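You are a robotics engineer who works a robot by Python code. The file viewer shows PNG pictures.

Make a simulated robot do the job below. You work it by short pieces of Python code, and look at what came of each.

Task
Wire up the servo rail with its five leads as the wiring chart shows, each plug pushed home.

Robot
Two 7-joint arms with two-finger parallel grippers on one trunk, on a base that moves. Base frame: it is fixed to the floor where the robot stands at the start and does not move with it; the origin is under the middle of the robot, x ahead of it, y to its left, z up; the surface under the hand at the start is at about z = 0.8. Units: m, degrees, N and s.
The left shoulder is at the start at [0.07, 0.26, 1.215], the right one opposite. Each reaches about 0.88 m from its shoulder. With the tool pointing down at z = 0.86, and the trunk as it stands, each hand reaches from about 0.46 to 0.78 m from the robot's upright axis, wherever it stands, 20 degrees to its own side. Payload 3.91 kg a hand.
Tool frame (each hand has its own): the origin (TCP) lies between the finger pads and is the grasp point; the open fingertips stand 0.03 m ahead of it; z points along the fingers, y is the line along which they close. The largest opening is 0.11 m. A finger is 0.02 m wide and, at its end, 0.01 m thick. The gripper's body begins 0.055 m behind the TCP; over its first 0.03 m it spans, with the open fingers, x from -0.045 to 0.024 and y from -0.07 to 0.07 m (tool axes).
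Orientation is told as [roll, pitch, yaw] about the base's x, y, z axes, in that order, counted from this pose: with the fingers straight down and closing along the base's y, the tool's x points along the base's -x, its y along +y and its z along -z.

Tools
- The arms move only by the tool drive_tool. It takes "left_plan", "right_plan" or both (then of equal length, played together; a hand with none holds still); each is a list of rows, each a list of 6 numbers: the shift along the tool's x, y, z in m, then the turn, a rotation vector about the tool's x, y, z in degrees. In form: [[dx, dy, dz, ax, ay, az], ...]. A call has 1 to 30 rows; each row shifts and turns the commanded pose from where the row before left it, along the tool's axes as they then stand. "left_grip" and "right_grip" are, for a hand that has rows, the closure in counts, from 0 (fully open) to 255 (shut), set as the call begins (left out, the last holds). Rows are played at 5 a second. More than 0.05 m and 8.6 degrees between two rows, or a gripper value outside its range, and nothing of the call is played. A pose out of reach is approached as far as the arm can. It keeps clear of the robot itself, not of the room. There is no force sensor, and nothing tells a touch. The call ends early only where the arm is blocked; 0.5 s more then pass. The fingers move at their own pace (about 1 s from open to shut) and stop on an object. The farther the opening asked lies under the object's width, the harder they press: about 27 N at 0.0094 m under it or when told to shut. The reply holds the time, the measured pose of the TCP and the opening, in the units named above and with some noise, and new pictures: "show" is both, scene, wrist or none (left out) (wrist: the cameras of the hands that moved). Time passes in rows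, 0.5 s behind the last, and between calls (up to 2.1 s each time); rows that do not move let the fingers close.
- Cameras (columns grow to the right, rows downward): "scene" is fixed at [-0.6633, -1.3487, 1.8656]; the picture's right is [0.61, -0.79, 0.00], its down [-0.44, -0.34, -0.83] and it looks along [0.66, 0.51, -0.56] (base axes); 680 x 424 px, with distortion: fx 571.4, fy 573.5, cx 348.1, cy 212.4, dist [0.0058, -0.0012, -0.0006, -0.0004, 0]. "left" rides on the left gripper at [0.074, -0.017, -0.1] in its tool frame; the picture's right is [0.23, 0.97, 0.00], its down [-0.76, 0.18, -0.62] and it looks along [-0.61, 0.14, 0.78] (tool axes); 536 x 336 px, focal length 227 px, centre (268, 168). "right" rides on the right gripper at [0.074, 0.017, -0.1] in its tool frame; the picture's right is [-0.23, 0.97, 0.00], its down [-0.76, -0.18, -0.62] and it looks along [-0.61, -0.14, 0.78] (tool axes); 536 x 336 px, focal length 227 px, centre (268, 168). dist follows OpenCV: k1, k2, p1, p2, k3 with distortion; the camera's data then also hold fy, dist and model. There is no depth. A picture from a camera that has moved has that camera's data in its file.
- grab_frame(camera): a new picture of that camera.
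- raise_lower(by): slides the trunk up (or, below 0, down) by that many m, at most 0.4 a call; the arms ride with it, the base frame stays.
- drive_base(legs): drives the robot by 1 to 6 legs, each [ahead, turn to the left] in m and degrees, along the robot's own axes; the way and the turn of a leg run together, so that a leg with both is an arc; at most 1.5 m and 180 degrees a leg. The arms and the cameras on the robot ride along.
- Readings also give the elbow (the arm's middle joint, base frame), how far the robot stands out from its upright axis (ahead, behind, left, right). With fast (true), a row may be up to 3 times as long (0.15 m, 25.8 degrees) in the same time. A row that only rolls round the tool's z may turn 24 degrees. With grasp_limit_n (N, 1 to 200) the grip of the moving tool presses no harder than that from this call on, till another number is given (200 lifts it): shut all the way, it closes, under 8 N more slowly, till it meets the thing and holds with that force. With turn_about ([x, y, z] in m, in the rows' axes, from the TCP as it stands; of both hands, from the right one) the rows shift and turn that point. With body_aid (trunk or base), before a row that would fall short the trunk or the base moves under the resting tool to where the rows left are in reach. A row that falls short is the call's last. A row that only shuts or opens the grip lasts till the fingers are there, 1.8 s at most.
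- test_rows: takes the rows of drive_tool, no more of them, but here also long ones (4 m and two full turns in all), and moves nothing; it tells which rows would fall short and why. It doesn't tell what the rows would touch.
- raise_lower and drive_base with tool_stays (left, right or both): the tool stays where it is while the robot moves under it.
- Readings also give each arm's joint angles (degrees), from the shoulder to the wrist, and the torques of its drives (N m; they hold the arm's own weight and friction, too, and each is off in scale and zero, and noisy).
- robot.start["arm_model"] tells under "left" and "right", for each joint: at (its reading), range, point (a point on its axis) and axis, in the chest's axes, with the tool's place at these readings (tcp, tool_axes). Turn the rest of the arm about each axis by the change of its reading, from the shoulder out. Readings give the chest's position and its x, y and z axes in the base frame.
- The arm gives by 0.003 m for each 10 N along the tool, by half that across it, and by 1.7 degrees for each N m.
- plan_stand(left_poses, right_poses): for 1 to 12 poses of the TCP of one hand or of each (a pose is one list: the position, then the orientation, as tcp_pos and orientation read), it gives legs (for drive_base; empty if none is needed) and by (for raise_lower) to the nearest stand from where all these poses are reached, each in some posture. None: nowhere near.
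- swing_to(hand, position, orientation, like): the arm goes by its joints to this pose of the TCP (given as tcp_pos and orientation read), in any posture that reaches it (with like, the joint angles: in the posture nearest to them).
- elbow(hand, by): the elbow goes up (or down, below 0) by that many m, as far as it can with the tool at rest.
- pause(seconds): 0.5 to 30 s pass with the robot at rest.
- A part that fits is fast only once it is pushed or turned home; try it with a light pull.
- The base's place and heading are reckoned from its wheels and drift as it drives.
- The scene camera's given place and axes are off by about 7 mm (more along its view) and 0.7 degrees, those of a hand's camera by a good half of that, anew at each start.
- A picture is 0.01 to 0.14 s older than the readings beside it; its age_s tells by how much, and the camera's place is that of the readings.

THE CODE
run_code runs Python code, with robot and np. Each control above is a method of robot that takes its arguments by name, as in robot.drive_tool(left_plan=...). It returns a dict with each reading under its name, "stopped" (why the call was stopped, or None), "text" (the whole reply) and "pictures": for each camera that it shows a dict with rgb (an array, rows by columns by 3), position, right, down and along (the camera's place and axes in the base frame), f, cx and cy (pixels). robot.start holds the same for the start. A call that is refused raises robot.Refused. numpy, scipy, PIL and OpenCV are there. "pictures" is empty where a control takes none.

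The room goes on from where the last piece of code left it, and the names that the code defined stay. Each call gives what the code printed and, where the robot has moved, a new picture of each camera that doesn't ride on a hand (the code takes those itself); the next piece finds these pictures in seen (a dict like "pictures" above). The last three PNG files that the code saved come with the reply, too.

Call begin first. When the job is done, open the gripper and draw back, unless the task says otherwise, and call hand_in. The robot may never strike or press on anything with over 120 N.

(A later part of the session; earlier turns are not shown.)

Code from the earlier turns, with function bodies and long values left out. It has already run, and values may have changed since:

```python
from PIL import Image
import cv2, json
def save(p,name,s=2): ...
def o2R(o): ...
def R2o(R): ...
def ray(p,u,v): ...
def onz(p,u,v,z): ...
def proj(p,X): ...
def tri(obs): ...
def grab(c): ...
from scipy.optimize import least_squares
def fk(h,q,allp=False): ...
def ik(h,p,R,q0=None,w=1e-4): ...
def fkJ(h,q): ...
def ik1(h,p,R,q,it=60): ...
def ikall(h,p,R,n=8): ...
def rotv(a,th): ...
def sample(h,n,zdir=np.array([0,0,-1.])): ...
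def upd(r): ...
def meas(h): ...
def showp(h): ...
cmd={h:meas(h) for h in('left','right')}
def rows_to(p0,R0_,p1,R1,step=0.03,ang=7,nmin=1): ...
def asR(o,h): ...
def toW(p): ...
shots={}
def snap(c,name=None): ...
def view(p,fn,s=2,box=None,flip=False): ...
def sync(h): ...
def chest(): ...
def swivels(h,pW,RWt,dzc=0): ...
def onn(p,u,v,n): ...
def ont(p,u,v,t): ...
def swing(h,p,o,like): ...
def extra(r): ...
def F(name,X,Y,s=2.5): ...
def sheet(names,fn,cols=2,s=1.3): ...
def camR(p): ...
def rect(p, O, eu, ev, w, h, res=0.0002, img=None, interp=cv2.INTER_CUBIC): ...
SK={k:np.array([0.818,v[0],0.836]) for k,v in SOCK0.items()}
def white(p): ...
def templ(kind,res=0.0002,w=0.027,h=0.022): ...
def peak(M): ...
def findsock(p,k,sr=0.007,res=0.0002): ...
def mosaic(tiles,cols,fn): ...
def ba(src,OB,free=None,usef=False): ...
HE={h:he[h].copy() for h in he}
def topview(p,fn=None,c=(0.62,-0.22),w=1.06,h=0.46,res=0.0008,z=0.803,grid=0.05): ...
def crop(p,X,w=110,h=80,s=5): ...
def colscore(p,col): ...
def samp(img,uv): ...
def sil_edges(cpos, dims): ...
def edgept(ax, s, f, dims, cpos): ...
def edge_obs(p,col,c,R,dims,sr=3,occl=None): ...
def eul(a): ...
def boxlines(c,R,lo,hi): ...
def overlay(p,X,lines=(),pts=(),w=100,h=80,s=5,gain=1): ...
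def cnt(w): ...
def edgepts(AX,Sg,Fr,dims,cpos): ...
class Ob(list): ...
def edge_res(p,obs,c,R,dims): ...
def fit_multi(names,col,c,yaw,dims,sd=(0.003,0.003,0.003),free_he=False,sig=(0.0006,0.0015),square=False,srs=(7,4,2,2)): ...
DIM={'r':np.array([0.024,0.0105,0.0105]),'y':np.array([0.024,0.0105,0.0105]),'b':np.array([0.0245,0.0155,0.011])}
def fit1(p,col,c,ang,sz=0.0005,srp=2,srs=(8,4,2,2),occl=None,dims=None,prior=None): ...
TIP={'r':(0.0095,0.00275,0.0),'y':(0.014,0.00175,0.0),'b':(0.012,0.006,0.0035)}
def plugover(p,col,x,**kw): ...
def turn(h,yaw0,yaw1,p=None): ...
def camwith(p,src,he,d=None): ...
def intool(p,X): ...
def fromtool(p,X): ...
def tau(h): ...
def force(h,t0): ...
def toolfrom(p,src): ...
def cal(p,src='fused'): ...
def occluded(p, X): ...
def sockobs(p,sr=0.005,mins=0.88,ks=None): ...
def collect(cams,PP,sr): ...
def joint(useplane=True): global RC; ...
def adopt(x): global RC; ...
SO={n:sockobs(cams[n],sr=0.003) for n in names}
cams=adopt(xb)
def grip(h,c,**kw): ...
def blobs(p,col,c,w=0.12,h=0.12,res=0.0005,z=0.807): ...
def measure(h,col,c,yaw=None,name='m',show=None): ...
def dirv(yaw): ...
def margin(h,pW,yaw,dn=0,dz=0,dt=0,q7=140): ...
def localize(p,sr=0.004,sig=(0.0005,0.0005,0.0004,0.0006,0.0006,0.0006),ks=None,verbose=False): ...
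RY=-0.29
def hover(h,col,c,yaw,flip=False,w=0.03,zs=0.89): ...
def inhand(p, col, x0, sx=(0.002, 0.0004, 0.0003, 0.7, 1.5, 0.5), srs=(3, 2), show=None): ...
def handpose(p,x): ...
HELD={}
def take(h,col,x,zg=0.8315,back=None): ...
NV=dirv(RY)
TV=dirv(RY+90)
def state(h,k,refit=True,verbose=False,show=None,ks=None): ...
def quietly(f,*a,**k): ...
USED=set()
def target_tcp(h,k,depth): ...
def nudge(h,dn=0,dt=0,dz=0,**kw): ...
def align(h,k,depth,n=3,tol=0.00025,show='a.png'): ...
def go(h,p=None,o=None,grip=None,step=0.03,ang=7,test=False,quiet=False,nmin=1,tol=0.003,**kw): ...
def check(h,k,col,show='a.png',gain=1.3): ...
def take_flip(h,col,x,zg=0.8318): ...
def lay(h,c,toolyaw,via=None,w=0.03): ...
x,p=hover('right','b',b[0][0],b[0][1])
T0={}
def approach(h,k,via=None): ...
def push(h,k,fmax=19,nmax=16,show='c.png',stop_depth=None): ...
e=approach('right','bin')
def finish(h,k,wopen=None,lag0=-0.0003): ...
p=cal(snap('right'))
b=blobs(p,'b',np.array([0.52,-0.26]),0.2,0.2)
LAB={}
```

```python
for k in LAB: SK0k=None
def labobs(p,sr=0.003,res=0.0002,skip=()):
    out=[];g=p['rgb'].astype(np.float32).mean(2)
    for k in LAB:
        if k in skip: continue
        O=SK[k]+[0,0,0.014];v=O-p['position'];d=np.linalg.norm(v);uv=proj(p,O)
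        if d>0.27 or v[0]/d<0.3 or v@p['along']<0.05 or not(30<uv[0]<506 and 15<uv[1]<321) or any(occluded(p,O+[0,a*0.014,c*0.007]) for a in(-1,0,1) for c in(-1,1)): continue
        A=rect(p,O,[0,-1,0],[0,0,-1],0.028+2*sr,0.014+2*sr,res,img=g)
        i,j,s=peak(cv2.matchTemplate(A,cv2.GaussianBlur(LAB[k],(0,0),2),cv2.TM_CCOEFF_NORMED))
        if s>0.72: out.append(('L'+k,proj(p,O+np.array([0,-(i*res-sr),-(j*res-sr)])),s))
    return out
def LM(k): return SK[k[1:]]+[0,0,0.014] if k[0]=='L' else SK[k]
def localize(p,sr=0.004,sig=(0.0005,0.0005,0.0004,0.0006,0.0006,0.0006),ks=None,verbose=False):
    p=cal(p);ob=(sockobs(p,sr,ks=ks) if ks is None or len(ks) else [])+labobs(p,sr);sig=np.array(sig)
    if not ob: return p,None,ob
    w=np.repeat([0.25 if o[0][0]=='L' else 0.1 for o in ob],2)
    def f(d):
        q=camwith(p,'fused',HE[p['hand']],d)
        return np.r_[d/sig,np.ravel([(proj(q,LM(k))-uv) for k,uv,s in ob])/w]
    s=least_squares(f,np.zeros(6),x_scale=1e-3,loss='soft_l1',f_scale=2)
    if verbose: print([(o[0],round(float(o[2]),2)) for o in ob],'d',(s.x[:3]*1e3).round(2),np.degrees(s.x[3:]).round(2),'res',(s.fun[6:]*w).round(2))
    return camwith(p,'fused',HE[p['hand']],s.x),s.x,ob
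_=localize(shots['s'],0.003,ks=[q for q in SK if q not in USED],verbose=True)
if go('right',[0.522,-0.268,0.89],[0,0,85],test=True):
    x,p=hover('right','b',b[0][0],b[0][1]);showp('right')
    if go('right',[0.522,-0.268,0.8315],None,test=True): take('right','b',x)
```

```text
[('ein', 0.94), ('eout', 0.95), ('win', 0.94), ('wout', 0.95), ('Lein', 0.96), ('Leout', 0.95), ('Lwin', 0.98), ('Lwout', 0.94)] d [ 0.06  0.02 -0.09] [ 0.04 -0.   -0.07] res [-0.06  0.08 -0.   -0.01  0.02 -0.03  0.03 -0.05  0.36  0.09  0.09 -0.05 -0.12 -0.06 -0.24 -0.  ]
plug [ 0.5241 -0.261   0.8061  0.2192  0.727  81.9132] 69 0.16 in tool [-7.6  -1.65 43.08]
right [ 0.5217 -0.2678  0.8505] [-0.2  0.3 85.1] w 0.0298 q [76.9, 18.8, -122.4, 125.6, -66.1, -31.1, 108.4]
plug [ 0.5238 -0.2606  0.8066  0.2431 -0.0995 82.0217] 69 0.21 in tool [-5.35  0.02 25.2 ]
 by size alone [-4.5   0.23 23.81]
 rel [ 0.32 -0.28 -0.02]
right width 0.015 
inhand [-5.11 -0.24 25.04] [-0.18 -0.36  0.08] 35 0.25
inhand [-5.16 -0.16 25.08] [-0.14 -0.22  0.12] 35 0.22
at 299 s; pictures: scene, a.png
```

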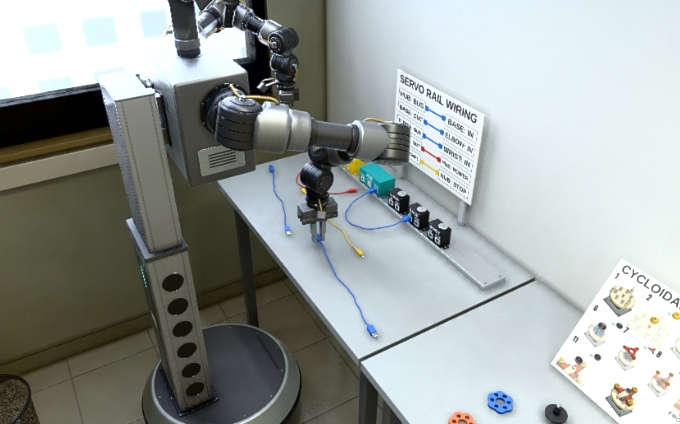

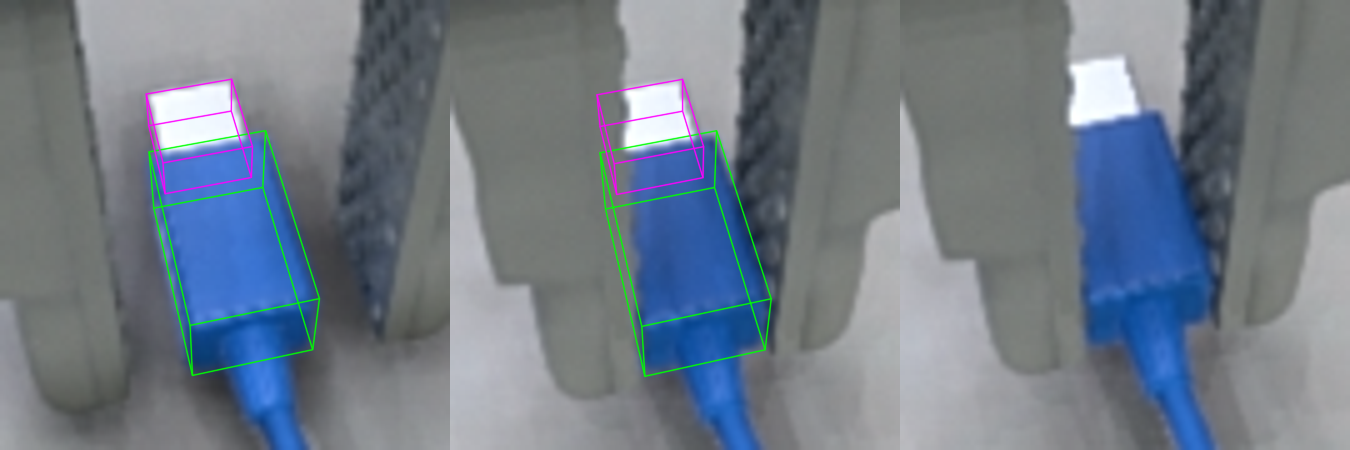

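```python
go('right',[0.54,-0.26,0.90],[0,0,75],step=0.012,ang=5,quiet=True)
go('right',[0.65,-0.235,0.91],[0,0,40],step=0.012,ang=5,quiet=True)
e=approach('right','ein',via=[0.745,-0.224,0.89,8])
if abs(e[1:]).max()<0.0007: ok=push('right','ein');print(ok)
view(shots['s'],'a.png',2,flip=True)
```

```text
ein tip depth,side,up mm [-8.81  0.64 -0.22] ang [-0.1 -0.3  0.2] nobs 3 lag [-1.1  0.4 -0.3] inhand [-5.4  0.  25.1] [-0.1 -0.3  0.2]
ein tip depth,side,up mm [-2.91 -0.08  0.47] ang [-0.  -0.4  0.1] nobs 3 lag [-1.1  0.4  0.1] inhand [-5.6 -0.  25. ] [-0.2 -0.5  0.1]
ein tip depth,side,up mm [-2.68  0.14 -0.71] ang [-0.1 -0.6  0.1] nobs 3 lag [-0.8  0.5 -0.7] inhand [-5.6  0.  25. ] [-0.2 -0.6  0.1]
ein tip depth,side,up mm [-2.91 -0.71  1.06] ang [-0.1 -0.6  0.1] nobs 3 lag [-0.7 -0.2  0.3] inhand [-5.6 -0.  25. ] [-0.2 -0.6  0.1]
ein tip depth,side,up mm [-3.    1.07 -0.24] ang [-0.1 -0.6  0.1] nobs 3 lag [-0.7  0.9  0.1] inhand [-5.5 -0.  25. ] [-0.2 -0.6  0.1]
at 310 s; pictures: scene, b.png, a.png
```

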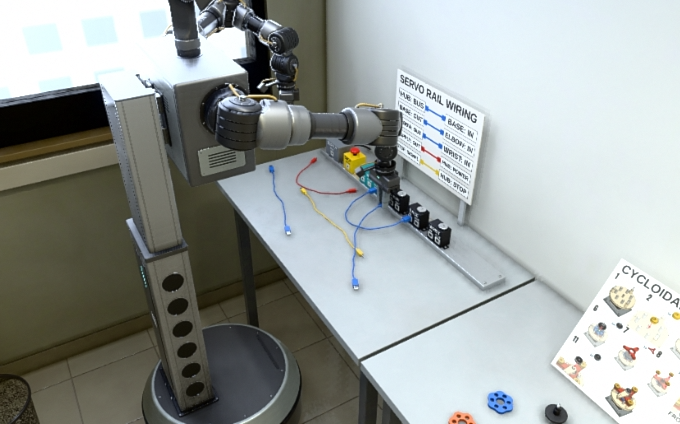

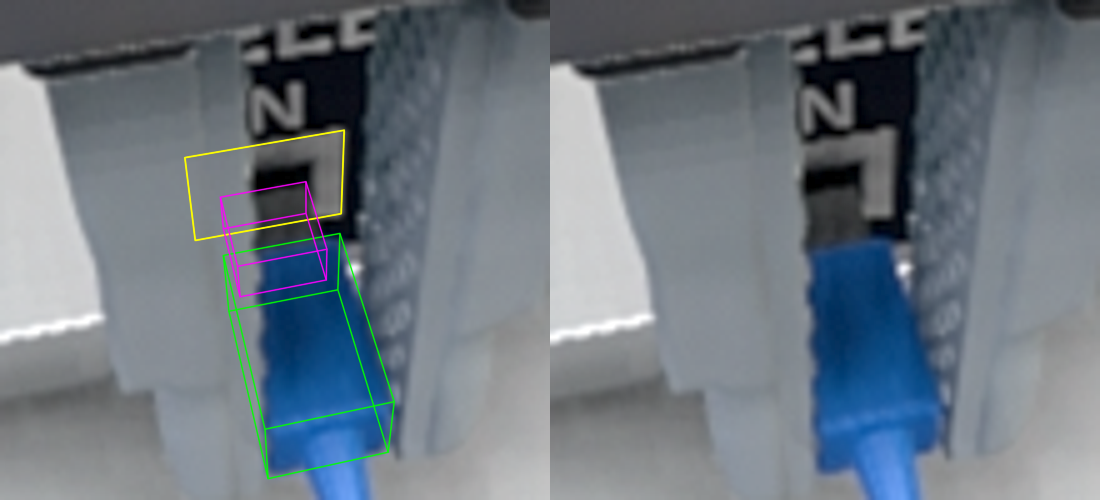

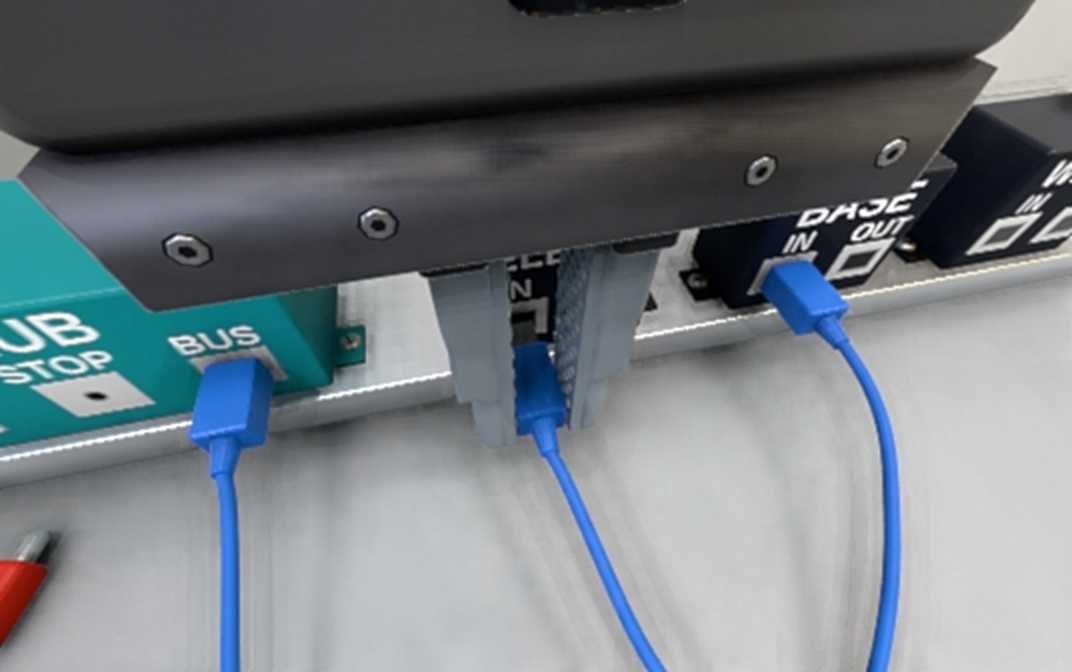

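```python
def align(h,k,depth,n=3,tol=0.0004,show='a.png'):
    B=[];ax=np.array([NV,TV,[0,0,1]])
    for i in range(n+1):
        e,x,p=state(h,k,show=show);B.append(e-ax@cmd[h][0])
        d=np.array([depth,0,0])-(np.mean(B,0)+ax@cmd[h][0])
        if i==n or (i>=2 and abs(d[1:]).max()<0.00025 and abs(e[1:]).max()<0.0007): break
        nudge(h,*d)
    if abs(d[1:]).max()>0.0001: AIM[h]=d*[0,1,1]
    return e,x,p
AIM={}
def push(h,k,fmax=19,nmax=16,show='c.png',stop_depth=None):
    full=TIP[HELD[h]['col']][0]
    for i in range(nmax):
        d=AIM.pop(h,np.zeros(3))
        nudge(h,0.002,d[1],d[2]);e,x,p=state(h,k,show=show);Fv=force(h,T0[h]);print('   F',Fv.round(1))
        if e[0]<0.002 and Fv[0]>8: print('BLOCKED at the face');return False
        if stop_depth and e[0]>stop_depth: return True
        if Fv[0]>fmax: return e[0]>full-0.0015
    return False
AIM['right']=np.array([0,-0.00055,0.0003])
ok=push('right','ein');print(ok)
if ok:
    finish('right','ein')
    go('right',[0.80,-0.225,0.90],[0,0,10],grip=cnt(0.09),quiet=True)
    check('right','ein','b','a.png')
    go('right',[0.76,-0.24,0.95],[0,0,30],quiet=True,grip=0)
    go('right',[0.64,-0.42,1.05],[0,0,90],quiet=True)
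    p=cal(snap('right'));topview(p,'b.png',c=(0.62,-0.35),w=0.6,h=0.46,res=0.0007)
    b=blobs(p,'b',np.array([0.52,-0.45]),0.25,0.25);print(b)
```

```text
ein tip depth,side,up mm [-1.24  0.09  0.67] ang [-0.1 -0.8  0. ] nobs 6 lag [-1.   0.5  0.6] inhand [-5.6 -0.1 25. ] [-0.2 -0.8  0.1]
   F [ 1.   1.5 -1.7]
ein tip depth,side,up mm [ 1.04 -0.11  0.29] ang [-0.1 -0.7 -0. ] nobs 6 lag [-0.6  0.3  0.3] inhand [-5.5 -0.1 25.1] [-0.1 -0.7  0. ]
   F [ 1.3  0.9 -0.4]
ein tip depth,side,up mm [ 1.84 -0.13  0.38] ang [-0.  -0.7 -0. ] nobs 6 lag [-1.7  0.3  0.4] inhand [-5.5 -0.1 25.1] [-0.1 -0.9 -0. ]
   F [ 2.9  1.4 -1.4]
ein tip depth,side,up mm [ 3.71 -0.07  0.37] ang [-0.1 -0.7 -0.1] nobs 6 lag [-1.8  0.4  0.4] inhand [-5.5 -0.1 25.1] [-0.1 -0.9 -0. ]
   F [ 4.4  0.9 -0.4]
ein tip depth,side,up mm [ 5.32 -0.05  0.35] ang [-0.  -0.7 -0.1] nobs 6 lag [-2.2  0.5  0.4] inhand [-5.4 -0.1 25.1] [-0.1 -0.9 -0. ]
   F [ 4.7  1.8 -0.9]
ein tip depth,side,up mm [6.35 0.1  0.26] ang [-0.1 -0.3 -0.1] nobs 6 lag [-3.1  0.6  0.5] inhand [-5.5 -0.1 25.1] [-0.1 -0.7  0. ]
   F [ 7.5  2.1 -1.6]
ein tip depth,side,up mm [7.07 0.07 0.26] ang [-0.1 -0.1  0. ] nobs 6 lag [-4.3  0.5  0.6] inhand [-5.4 -0.1 25.1] [-0.1 -0.7  0.1]
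   F [10.3  1.6 -1.9]
ein tip depth,side,up mm [ 8.03 -0.06  0.29] ang [-0.2  0.1  0.1] nobs 6 lag [-5.3  0.4  0.7] inhand [-5.5 -0.  25.1] [-0.1 -0.6  0. ]
   F [13.   1.9 -2. ]
ein tip depth,side,up mm [11.4  -0.11  0.32] ang [-0.1 -0.2  0. ] nobs 6 lag [-4.   0.3  0.5] inhand [-5.5 -0.1 25. ] [-0.1 -0.7  0. ]
   F [ 9.4  0.6 -0.1]
ein tip depth,side,up mm [12.02 -0.04  0.26] ang [-0.1 -0.1  0. ] nobs 6 lag [-5.4  0.4  0.6] inhand [-5.5 -0.1 25.1] [-0.1 -0.7  0. ]
   F [12.4  1.9 -1.5]
ein tip depth,side,up mm [12.18  0.03  0.22] ang [-0.2  0.2  0.1] nobs 6 lag [-7.2  0.5  0.7] inhand [-5.6 -0.1 25. ] [-0.1 -0.6  0. ]
   F [16.8  0.9 -2. ]
ein tip depth,side,up mm [12.15 -0.02  0.3 ] ang [-0.2  0.2  0.1] nobs 6 lag [-9.1  0.4  0.8] inhand [-5.6 -0.1 25. ] [-0.1 -0.8  0. ]
   F [20.   1.7 -2.5]
True
ein tip depth,side,up mm [12.11  0.01  0.34] ang [-0.1 -0.7 -0.1] nobs 6 lag [1.2 0.5 0.3] inhand [-5.6 -0.1 25. ] [-0.1 -0.7  0. ]
   pull F [-1.   1.6  0.3] moved out mm 0.06
ein tip depth,side,up mm [12.14  0.02  0.26] ang [-0.1  0.   0.1] nobs 6 lag [-7.4  0.5  0.6] inhand [-5.6 -0.1 25. ] [-0.1 -0.7  0. ]
   reseat F [16.2  0.7 -2.1]
right width 0.0218 
ein body gap mm 0.24 side 0.33 [-0.  -0.  -0.2] 69 0.35 nobs 6
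[]
at 326 s; pictures: scene, c.png, a.png, b.png
```

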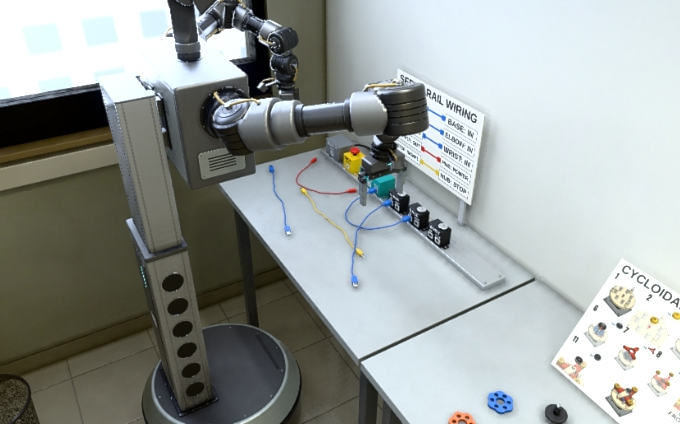

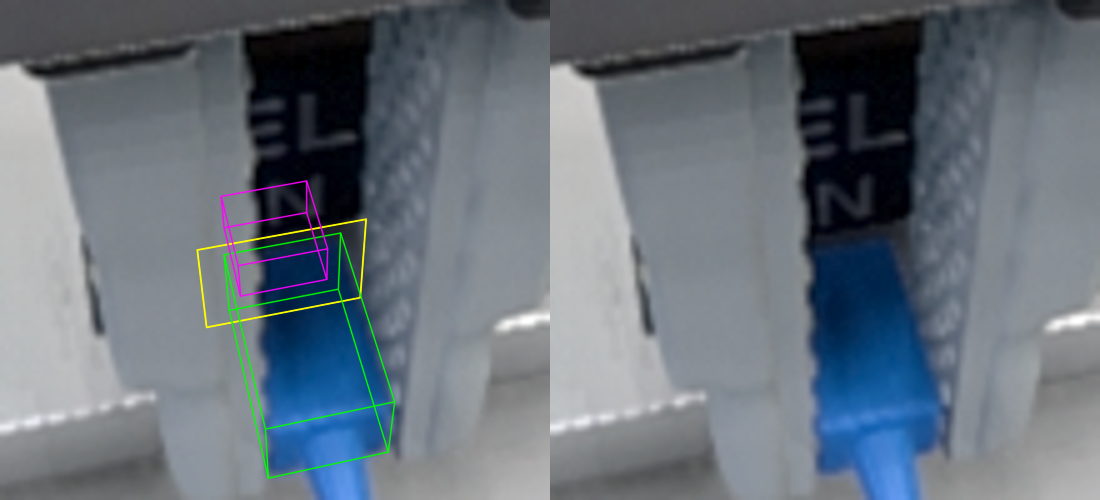

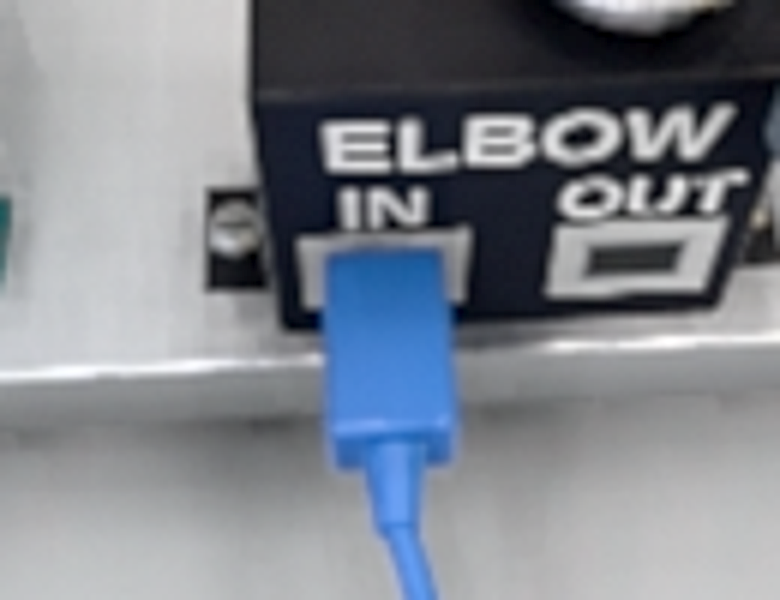

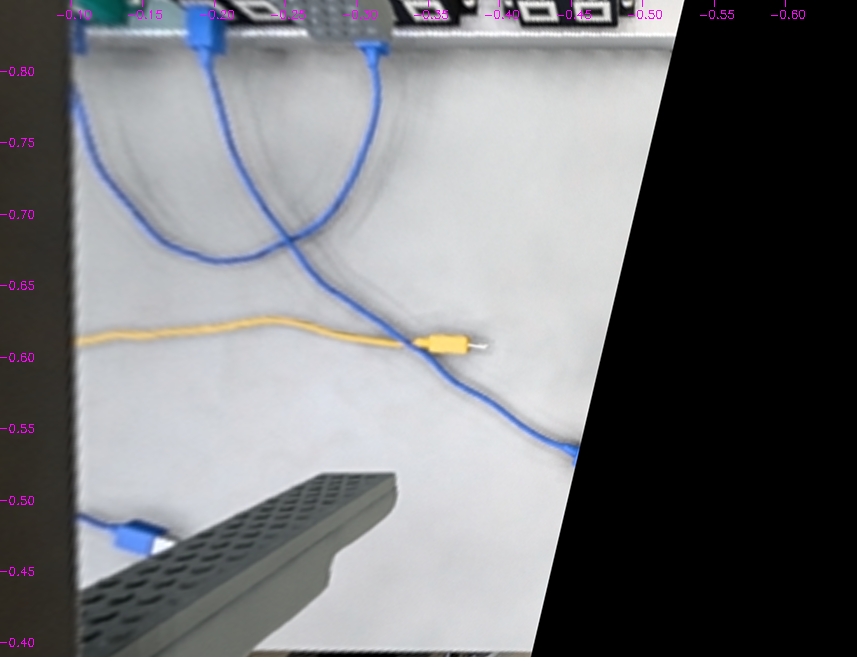

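```python
go('right',[0.54,-0.46,0.93],[0,0,70],quiet=True)
p=cal(snap('right'));b=blobs(p,'b',np.array([0.527,-0.465]));print(b)
x,p=hover('right','b',b[0][0],b[0][1],flip=True);showp('right')
take_flip('right','b',x)
go('right',[0.58,-0.44,0.92],[0,0,80],step=0.012,ang=5,quiet=True)
go('right',[0.68,-0.43,0.93],[0,0,135],step=0.012,ang=5,quiet=True)
go('right',[0.75,-0.40,0.89],[0,0,185],step=0.012,ang=5,quiet=True)
p=lay('right',[0.752,-0.395],195)
b=blobs(p,'b',np.array([0.752,-0.395]));print(b)
go('right',[0.74,-0.395,0.90],[0,0,95],quiet=True,ang=8.5)
p=cal(snap('right'));view(p,'b.png',2,flip=True)
```

```text
[(array([ 0.5298, -0.4649]), np.float64(-113.67187642756936))]
plug [   0.5281   -0.4664    0.8063    0.6968   -0.5785 -113.7775] 62 0.24 in tool [ 1.52  1.5  42.72]
right [ 0.5304 -0.4649  0.849 ] [-0.1 -0.1 66.5] w 0.0301 q [80.6, 57.0, -125.3, 124.9, -55.0, -27.6, 83.8]
right width 0.0146 
right width 0.0298 
[(array([ 0.7505, -0.3986]), np.float64(-2.274154624960259))]
at 348 s; pictures: scene, a.png, b.png
```

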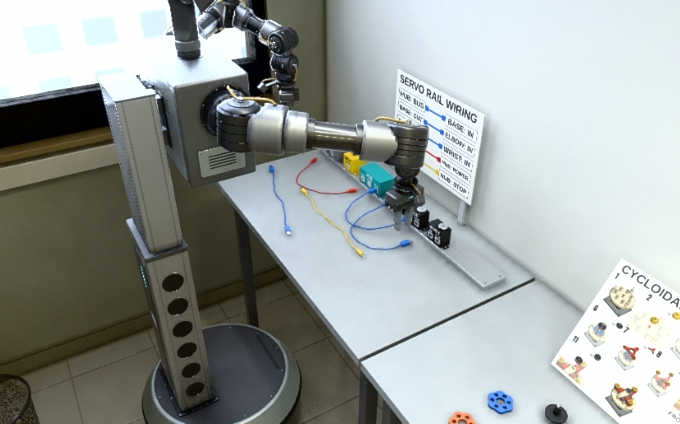

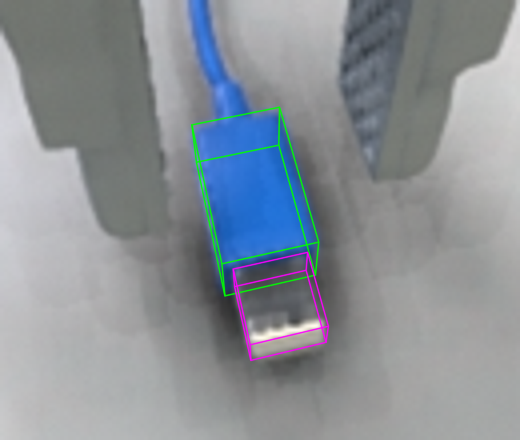

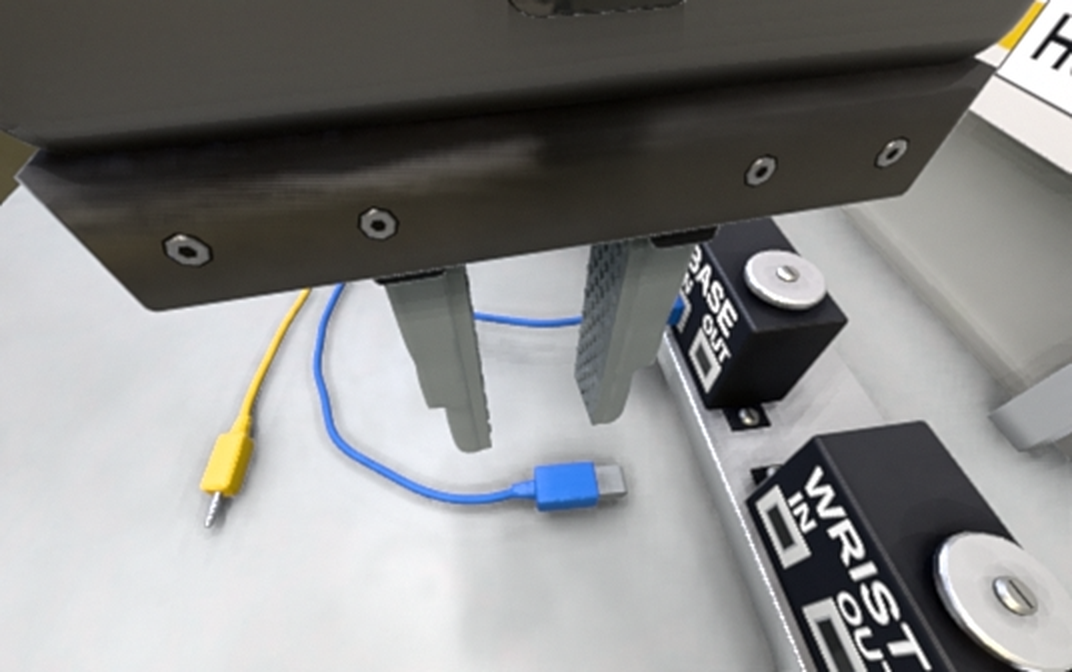

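```python
x,p=hover('right','b',b[0][0],b[0][1])
take('right','b',x)
e=approach('right','bout',via=[0.75,-0.385,0.862,0])
ok=False
if abs(e[1:]).max()<0.0012: ok=push('right','bout');print(ok)
view(shots['s'],'b.png',2,flip=True)
```

```text
plug [ 0.7538 -0.3969  0.8061  1.0033  1.2019 -2.3105] 69 0.19 in tool [-7.25  1.32 44.67]
plug [ 0.7545 -0.3988  0.806   0.0497  1.0592 -1.8737] 69 0.32 in tool [-4.52 -1.27 25.97]
plug [ 0.7539 -0.3984  0.8061  0.6646  0.3433 -1.8015] 69 0.31 in tool [-4.51  0.2  26.31]
 by size alone [-4.58  0.19 26.43]
 rel [0.78 0.33 0.4 ]
right width 0.015 
inhand [-3.96  0.21 26.38] [-0.07  0.03 -0.01] 35 0.17
inhand [-3.92  0.24 26.4 ] [-0.04  0.19  0.04] 35 0.16
bout tip depth,side,up mm [-7.71  0.01  1.39] ang [-0.2  0.1  0.5] nobs 2 lag [ 0.2 -0.2  1.4] inhand [-4.1  0.3 26.3] [-0.1 -0.   0.1]
bout tip depth,side,up mm [-2.25  0.38 -0.06] ang [-0.2 -0.4  0.4] nobs 4 lag [0.7 0.3 1. ] inhand [-4.3  0.2 26.2] [-0.1 -0.5  0. ]
bout tip depth,side,up mm [-2.56  0.25 -0.07] ang [-0.2 -0.3  0.4] nobs 4 lag [0.8 0.3 1. ] inhand [-4.3  0.2 26.3] [-0.1 -0.3  0.1]
bout tip depth,side,up mm [-1.56 -0.38 -0.23] ang [-0.2 -0.4  0.4] nobs 3 lag [-0.2 -0.2  0.8] inhand [-4.2  0.2 26.3] [-0.1 -0.5  0. ]
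   F [ 1.3  0.7 -1.1]
bout tip depth,side,up mm [0.33 0.18 1.05] ang [-0.3 -0.5  0.3] nobs 4 lag [-0.3  0.3  2.1] inhand [-4.3  0.2 26.3] [-0.1 -0.5  0. ]
   F [0.3 0.6 0.4]
bout tip depth,side,up mm [ 1.83 -0.06  1.06] ang [-0.1 -0.7  0.3] nobs 4 lag [-0.9  0.1  2. ] inhand [-4.3  0.1 26.3] [-0.  -0.7 -0.1]
   F [ 3.3  0.8 -3.1]
bout tip depth,side,up mm [ 4.7  -0.08  1.02] ang [-0.2 -0.6  0.2] nobs 4 lag [0.  0.2 2. ] inhand [-4.3  0.1 26.3] [-0.  -0.6 -0.1]
   F [ 3.7 -0.  -2.9]
bout tip depth,side,up mm [ 5.16 -0.    1.03] ang [-0.2 -0.4  0.3] nobs 4 lag [-1.4  0.2  2.1] inhand [-4.2  0.1 26.3] [-0.1 -0.5 -0. ]
   F [ 5.5  0.1 -2.7]
bout tip depth,side,up mm [ 6.09 -0.07  1.05] ang [-0.2 -0.2  0.4] nobs 5 lag [-2.5  0.1  2.2] inhand [-4.3  0.1 26.3] [-0.1 -0.5  0. ]
   F [ 8.2 -0.7 -2.9]
bout tip depth,side,up mm [ 7.04 -0.02  1.04] ang [-0.3 -0.   0.4] nobs 5 lag [-3.5  0.2  2.3] inhand [-4.3  0.1 26.2] [-0.1 -0.5  0. ]
   F [11.1 -0.2 -2.9]
bout tip depth,side,up mm [9.62 0.   0.88] ang [-0.3  0.2  0.4] nobs 5 lag [-2.9  0.2  2.2] inhand [-4.3  0.2 26.3] [-0.1 -0.2  0. ]
   F [ 9.1 -0.2 -2.2]
bout tip depth,side,up mm [11.07 -0.01  0.86] ang [-0.2  0.3  0.4] nobs 6 lag [-3.3  0.1  2.3] inhand [-4.2  0.2 26.3] [-0.  -0.2  0. ]
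   F [10.3 -0.5 -2.8]
bout tip depth,side,up mm [11.54 -0.    0.85] ang [-0.2  0.4  0.4] nobs 6 lag [-4.8  0.2  2.3] inhand [-4.2  0.2 26.3] [-0.1 -0.2  0. ]
   F [13.6 -0.6 -3.4]
bout tip depth,side,up mm [11.61  0.01  0.8 ] ang [-0.2  0.7  0.4] nobs 6 lag [-6.6  0.2  2.4] inhand [-4.2  0.2 26.3] [-0.  -0.2  0. ]
   F [18.2  0.1 -4.2]
bout tip depth,side,up mm [11.58 -0.01  0.74] ang [-0.2  0.9  0.5] nobs 6 lag [-8.5  0.1  2.5] inhand [-4.1  0.2 26.3] [-0.  -0.1  0. ]
   F [22.2 -1.1 -4.3]
True
at 365 s; pictures: scene, a.png, c.png, b.png
```

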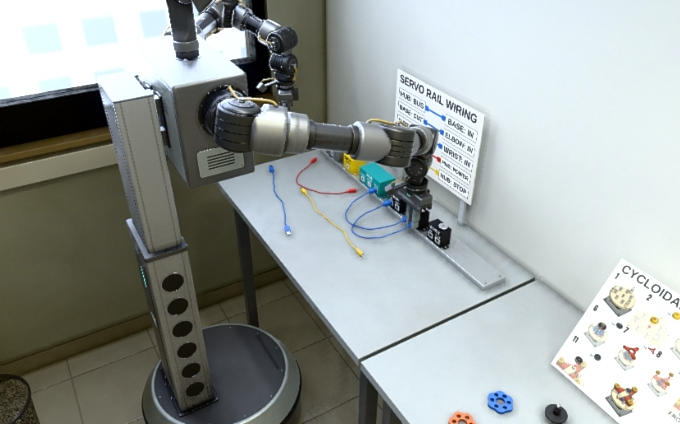

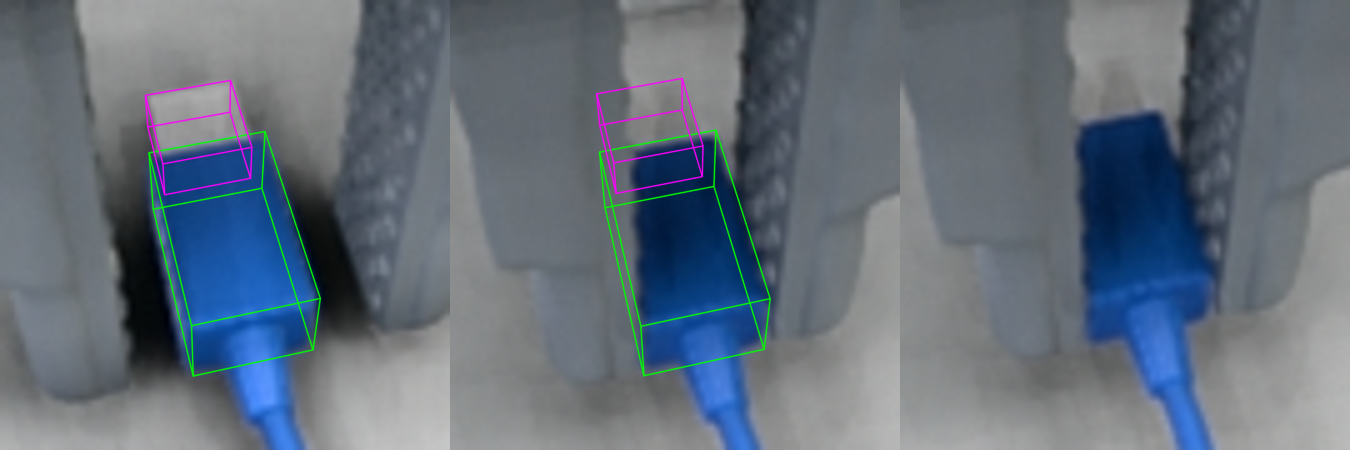

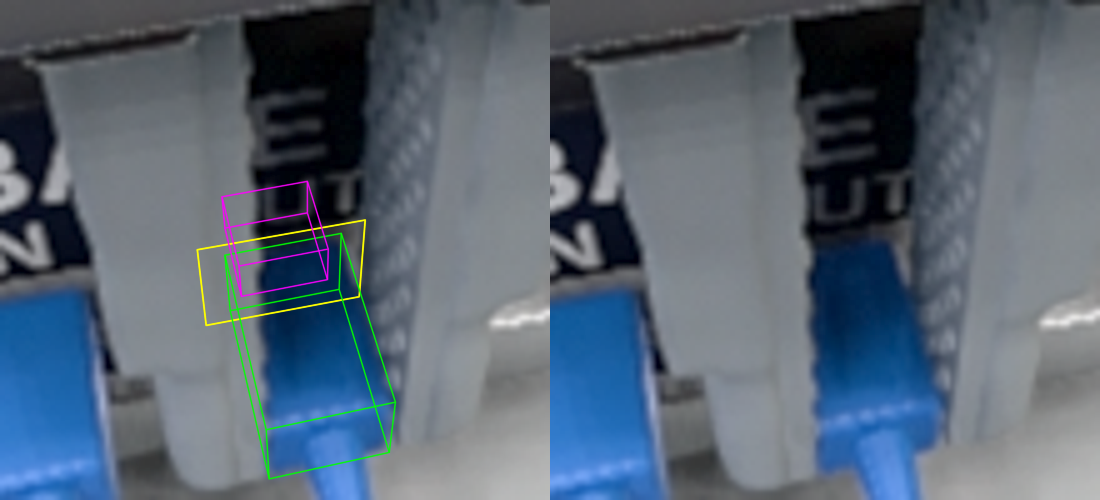

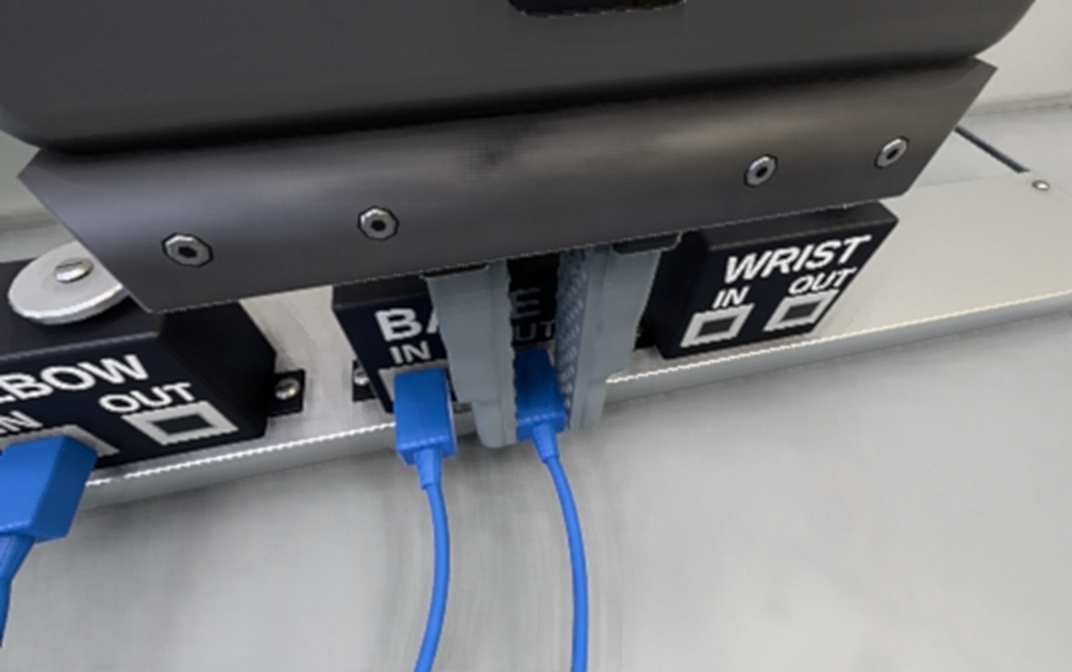

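```python
finish('right','bout')
go('right',[0.80,-0.36,0.90],[0,0,10],grip=cnt(0.09),quiet=True)
check('right','bout','b','c.png');check('right','bin','b',None)
go('right',[0.76,-0.34,0.95],[0,0,30],quiet=True)
if go('right',[0.50,-0.15,0.92],[0,0,72],test=True):
    go('right',[0.50,-0.15,0.92],[0,0,72],quiet=True);showp('right')
    p=cal(snap('right'));b=blobs(p,'b',np.array([0.473,-0.148]));print(b);view(p,'b.png',2,flip=True)
    print(go('right',[0.473,-0.148,0.83],[0,0,72],test=True))
```

```text
bout tip depth,side,up mm [11.61  0.02  0.89] ang [-0.3 -0.3  0.3] nobs 6 lag [1.1 0.3 2. ] inhand [-4.2  0.2 26.3] [-0.  -0.1  0. ]
   pull F [-0.3  1.3 -2. ] moved out mm 0.09
bout tip depth,side,up mm [11.67  0.06  0.77] ang [-0.2  0.7  0.4] nobs 6 lag [-7.4  0.2  2.4] inhand [-4.2  0.2 26.3] [-0.  -0.1  0. ]
   reseat F [18.9 -0.1 -4.2]
right width 0.0219 
bout body gap mm 0.10 side -0.07 [-0.   0.  -0.2] 69 0.31 nobs 5
bin body gap mm 0.10 side 0.13 [-0.  -0.  -0.2] 69 0.23 nobs 5
right [ 0.4983 -0.1496  0.9203] [-0.1  0.  72. ] w 0.0904 q [89.3, -5.0, -117.9, 128.6, -68.0, -17.7, 148.0]
[(array([ 0.4741, -0.151 ]), np.float64(-107.80754936894914))]
True
at 376 s; pictures: scene, c.png, b.png
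```

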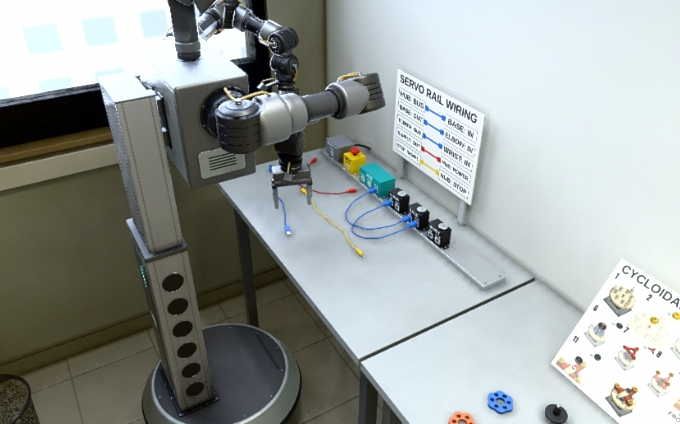

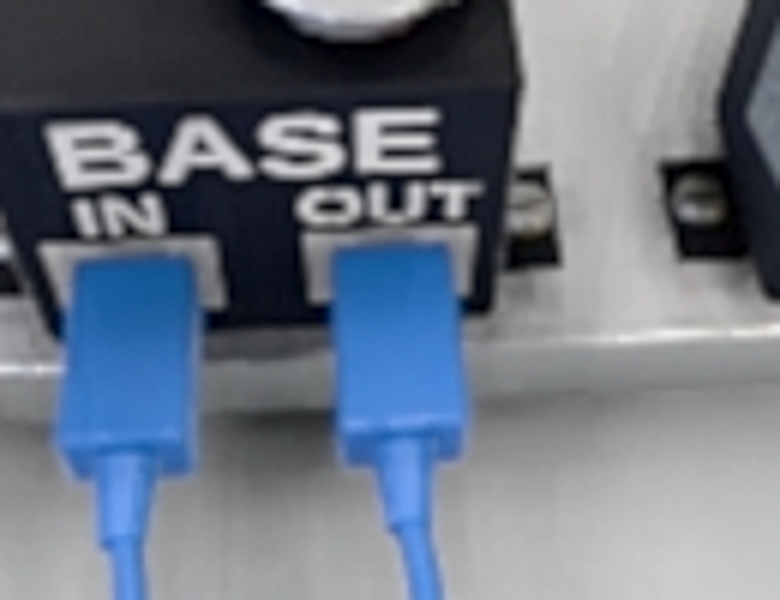

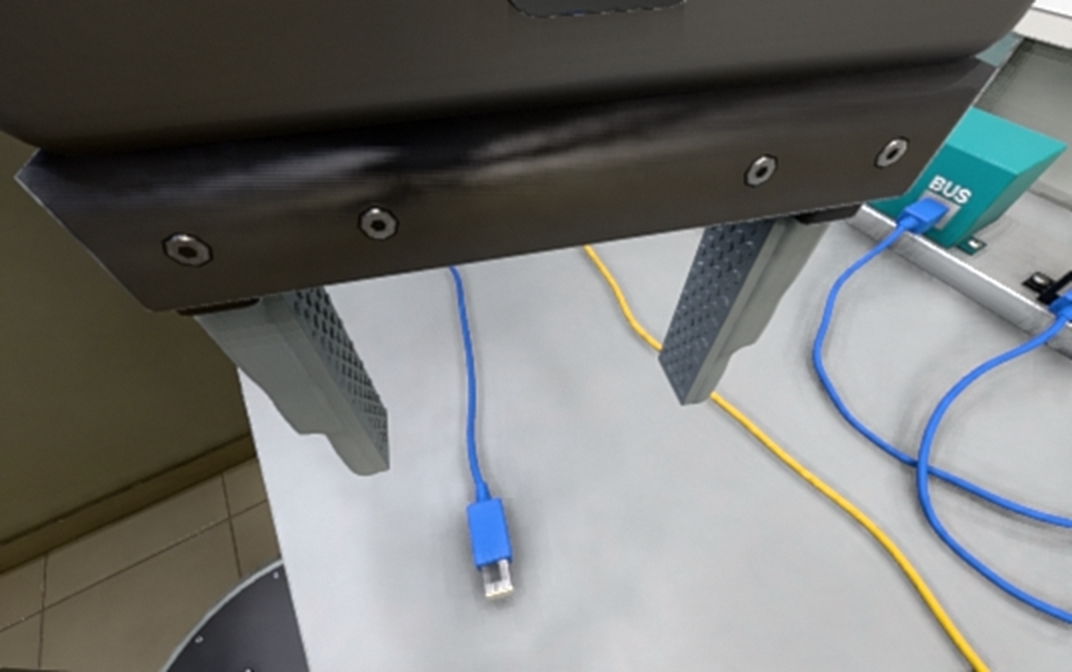

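```python
x,p=hover('right','b',b[0][0],b[0][1],flip=True);showp('right')
take_flip('right','b',x)
go('right',[0.52,-0.30,0.855],[0,0,85],step=0.015,ang=5,quiet=True)
go('right',[0.56,-0.48,0.87],[0,0,100],step=0.015,ang=5,quiet=True)
go('right',[0.68,-0.50,0.89],[0,0,145],step=0.015,ang=5,quiet=True)
go('right',[0.75,-0.47,0.875],[0,0,185],step=0.012,ang=5,quiet=True)
p=lay('right',[0.752,-0.465],198)
b=blobs(p,'b',np.array([0.752,-0.465]));print(b)
go('right',[0.72,-0.465,0.92],[0,0,95],quiet=True,ang=8.5,grip=0)
go('right',[0.62,-0.40,1.05],[0,0,90],quiet=True)
p=cal(snap('right'));topview(p,'b.png',c=(0.62,-0.3),w=0.6,h=0.46,res=0.0007)
```

```text
plug [   0.4752   -0.1511    0.8062    0.5209   -0.014  -107.2845] 61 0.19 in tool [ 0.09 -1.43 44.33]
right [ 0.4739 -0.1514  0.8505] [ 0.  -0.1 72.3] w 0.0304 q [79.6, -6.9, -125.0, 123.1, -66.2, -26.7, 145.0]
right width 0.015 
right width 0.03 
[(array([ 0.7579, -0.4677]), np.float64(-15.30055197026746))]
at 400 s; pictures: scene, a.png, b.png
```

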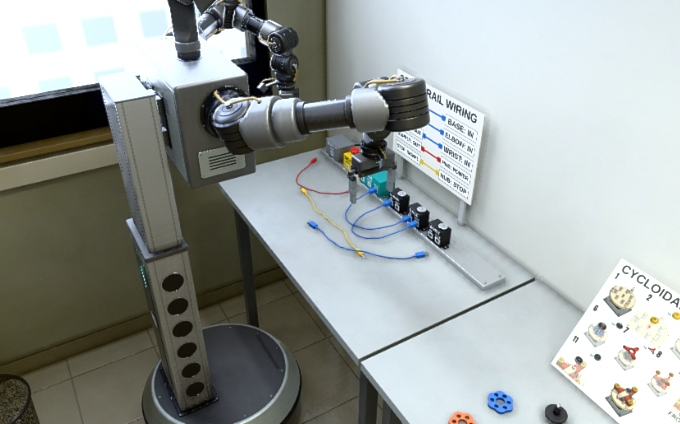

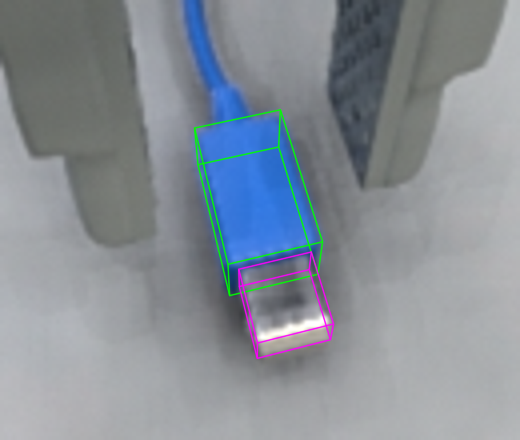

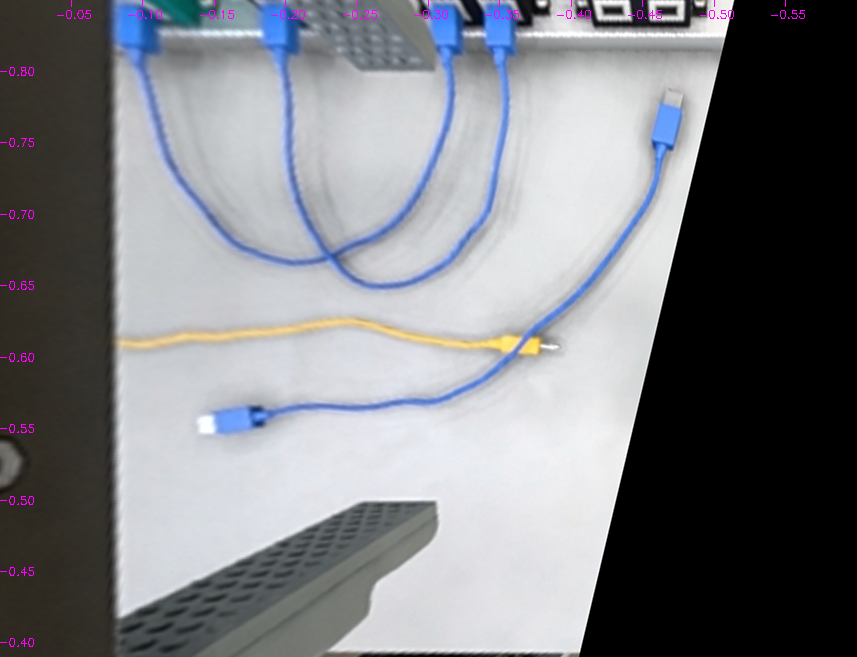

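```python
def finish(h,k,wopen=None,lag0=None):
    col=HELD[h]['col'];e,x,p=quietly(state,h,k);lag=(p['T'][0]-cmd[h][0])@NV;d0=e[0]
    nudge(h,lag,step=0.004);nudge(h,-0.0028)
    e,x,p=state(h,k);print('   pull F',force(h,T0[h]).round(1),'moved out mm',round((d0-e[0])*1e3,2))
    nudge(h,0.0028-lag*0.85,step=0.003);e,x,p=state(h,k);print('   reseat F',force(h,T0[h]).round(1))
    nudge(h,lag*0.85+0.001,step=0.004)
    grip(h,cnt(wopen or DIM[col][1]+0.006));USED.add(k)
    nudge(h,-0.004,0,0.03,step=0.008)
x,p=hover('right','b',b[0][0],b[0][1])
take('right','b',x)
e=approach('right','win',via=[0.755,-0.455,0.862,-5])
ok=False
if abs(e[1:]).max()<0.0012: ok=push('right','win');print(ok)
view(shots['s'],'b.png',2,flip=True)
```

```text
right at [ 0.7532 -0.4655  0.8529] [ -0.1   0.1 -15.1] err mm [0.2 0.9 2.9] [-0.1  0.1  0.2] w 0.0305 q [  82   38 -115   78  -59   -1  146]
plug [  0.7597  -0.4665   0.8062  -0.5306   0.014  -13.9245] 69 0.23 in tool [-6.42  0.72 46.32]
plug [  0.7585  -0.4675   0.8058  -1.2993   2.4244 -13.9418] 69 0.32 in tool [-3.98 -1.35 27.59]
plug [  0.7598  -0.467    0.8061  -0.3882   2.0082 -14.1653] 69 0.27 in tool [-4.39 -0.32 27.6 ]
 by size alone [-4.23 -0.27 27.27]
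 rel [-0.34  1.92 -0.38]
right width 0.0152 
inhand [-4.51  0.06 27.6 ] [-0.05  0.53 -0.04] 35 0.18
inhand [-4.49  0.12 27.62] [-0.03  0.67  0.01] 35 0.19
right at [ 0.7666 -0.4333  0.8669] [-0.1  0.1 -0.2] err mm [ 0.1 -0.1  3.2] [-0.1  0.1  0.1] w 0.0152 q [  85   34 -117   79  -60    1  136]
win tip depth,side,up mm [-7.74  1.35  2.11] ang [-0.1  0.7  0.2] nobs 0 lag [0.1 1.2 2.3] inhand [-4.8  0.1 27.5] [-0.1  0.5  0.1]
win tip depth,side,up mm [-2.33 -0.61  0.23] ang [-0.2  0.4  0.2] nobs 2 lag [0.6 0.7 2.4] inhand [-4.9  0.1 27.5] [-0.2  0.2  0. ]
win tip depth,side,up mm [-2.59 -0.84  0.2 ] ang [-0.2  0.4  0.2] nobs 2 lag [0.6 0.1 2.5] inhand [-4.9  0.1 27.5] [-0.2  0.3  0.1]
win tip depth,side,up mm [-2.58 -0.83  0.07] ang [-0.2  0.5  0.2] nobs 2 lag [ 0.8 -0.1  2.4] inhand [-4.9  0.1 27.5] [-0.2  0.3  0.1]
win tip depth,side,up mm [-2.93 -0.06 -0.32] ang [-0.3  0.4  0.2] nobs 2 lag [0.6 0.4 2. ] inhand [-4.9  0.1 27.5] [-0.2  0.3  0.1]
win tip depth,side,up mm [-1.03  0.16 -0.31] ang [-0.2  0.3  0.1] nobs 2 lag [0.5 0.7 2. ] inhand [-4.9  0.1 27.5] [-0.1  0.1  0. ]
   F [ 1.4  0.3 -1.2]
win tip depth,side,up mm [ 1.21 -0.26  0.29] ang [-0.1  0.3  0.1] nobs 2 lag [0.8 0.3 2.6] inhand [-4.8  0.1 27.5] [-0.1  0.1 -0. ]
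   F [ 1.8  0.2 -0.5]
win tip depth,side,up mm [ 2.04 -0.11  0.58] ang [-0.1  0.2  0. ] nobs 2 lag [-0.4  0.5  2.9] inhand [-4.9  0.  27.5] [-0.1 -0.1 -0. ]
   F [2.8 0.8 1.1]
win tip depth,side,up mm [4.48 0.38 0.06] ang [-0.1  0.3  0.1] nobs 2 lag [0.1 1.  2.4] inhand [-4.8  0.1 27.5] [-0.1  0.1 -0. ]
   F [ 3.3  0.4 -1.9]
win tip depth,side,up mm [5.45 0.19 0.42] ang [-0.1  0.5  0.1] nobs 2 lag [-0.9  0.8  2.8] inhand [-4.8  0.1 27.5] [-0.1  0.1 -0. ]
   F [ 6.1  0.1 -1.1]
win tip depth,side,up mm [6.46 0.26 0.33] ang [-0.2  0.7  0.1] nobs 2 lag [-1.8  0.9  2.8] inhand [-4.8  0.1 27.5] [-0.1  0.1 -0. ]
   F [ 8.3  0.1 -1.1]
win tip depth,side,up mm [7.42 0.09 0.5 ] ang [-0.1  0.6  0.2] nobs 2 lag [-2.8  0.6  3. ] inhand [-4.9  0.1 27.5] [-0.1  0.1  0. ]
   F [10.8 -0.5 -2.5]
win tip depth,side,up mm [9.61 0.08 0.45] ang [-0.1  0.7  0.1] nobs 2 lag [-2.6  0.6  3. ] inhand [-4.8  0.1 27.5] [-0.1  0.2  0. ]
   F [ 9.1 -0.6  0.4]
win tip depth,side,up mm [10.48 -0.2   0.93] ang [-0.1  0.7  0.1] nobs 2 lag [-3.8  0.3  3.4] inhand [-4.8  0.1 27.5] [-0.1  0.1  0. ]
   F [ 9.8  0.4 -0.6]
win tip depth,side,up mm [11.96  0.3   0.21] ang [-0.   0.8  0.3] nobs 2 lag [-4.2  0.7  2.8] inhand [-4.8  0.1 27.5] [-0.1  0.1  0. ]
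   F [13.6 -0.9 -1.2]
win tip depth,side,up mm [11.98  0.22  0.25] ang [-0.1  1.   0.2] nobs 2 lag [-6.1  0.7  2.9] inhand [-4.8  0.1 27.5] [-0.1  0.2  0. ]
   F [17.6 -0.5 -1.8]
win tip depth,side,up mm [11.99  0.16  0.32] ang [-0.1  1.2  0.3] nobs 2 lag [-7.9  0.6  3.1] inhand [-4.8  0.1 27.5] [-0.1  0.1  0. ]
   F [21.7 -1.5 -2.3]
True
at 418 s; pictures: scene, a.png, c.png, b.png
```

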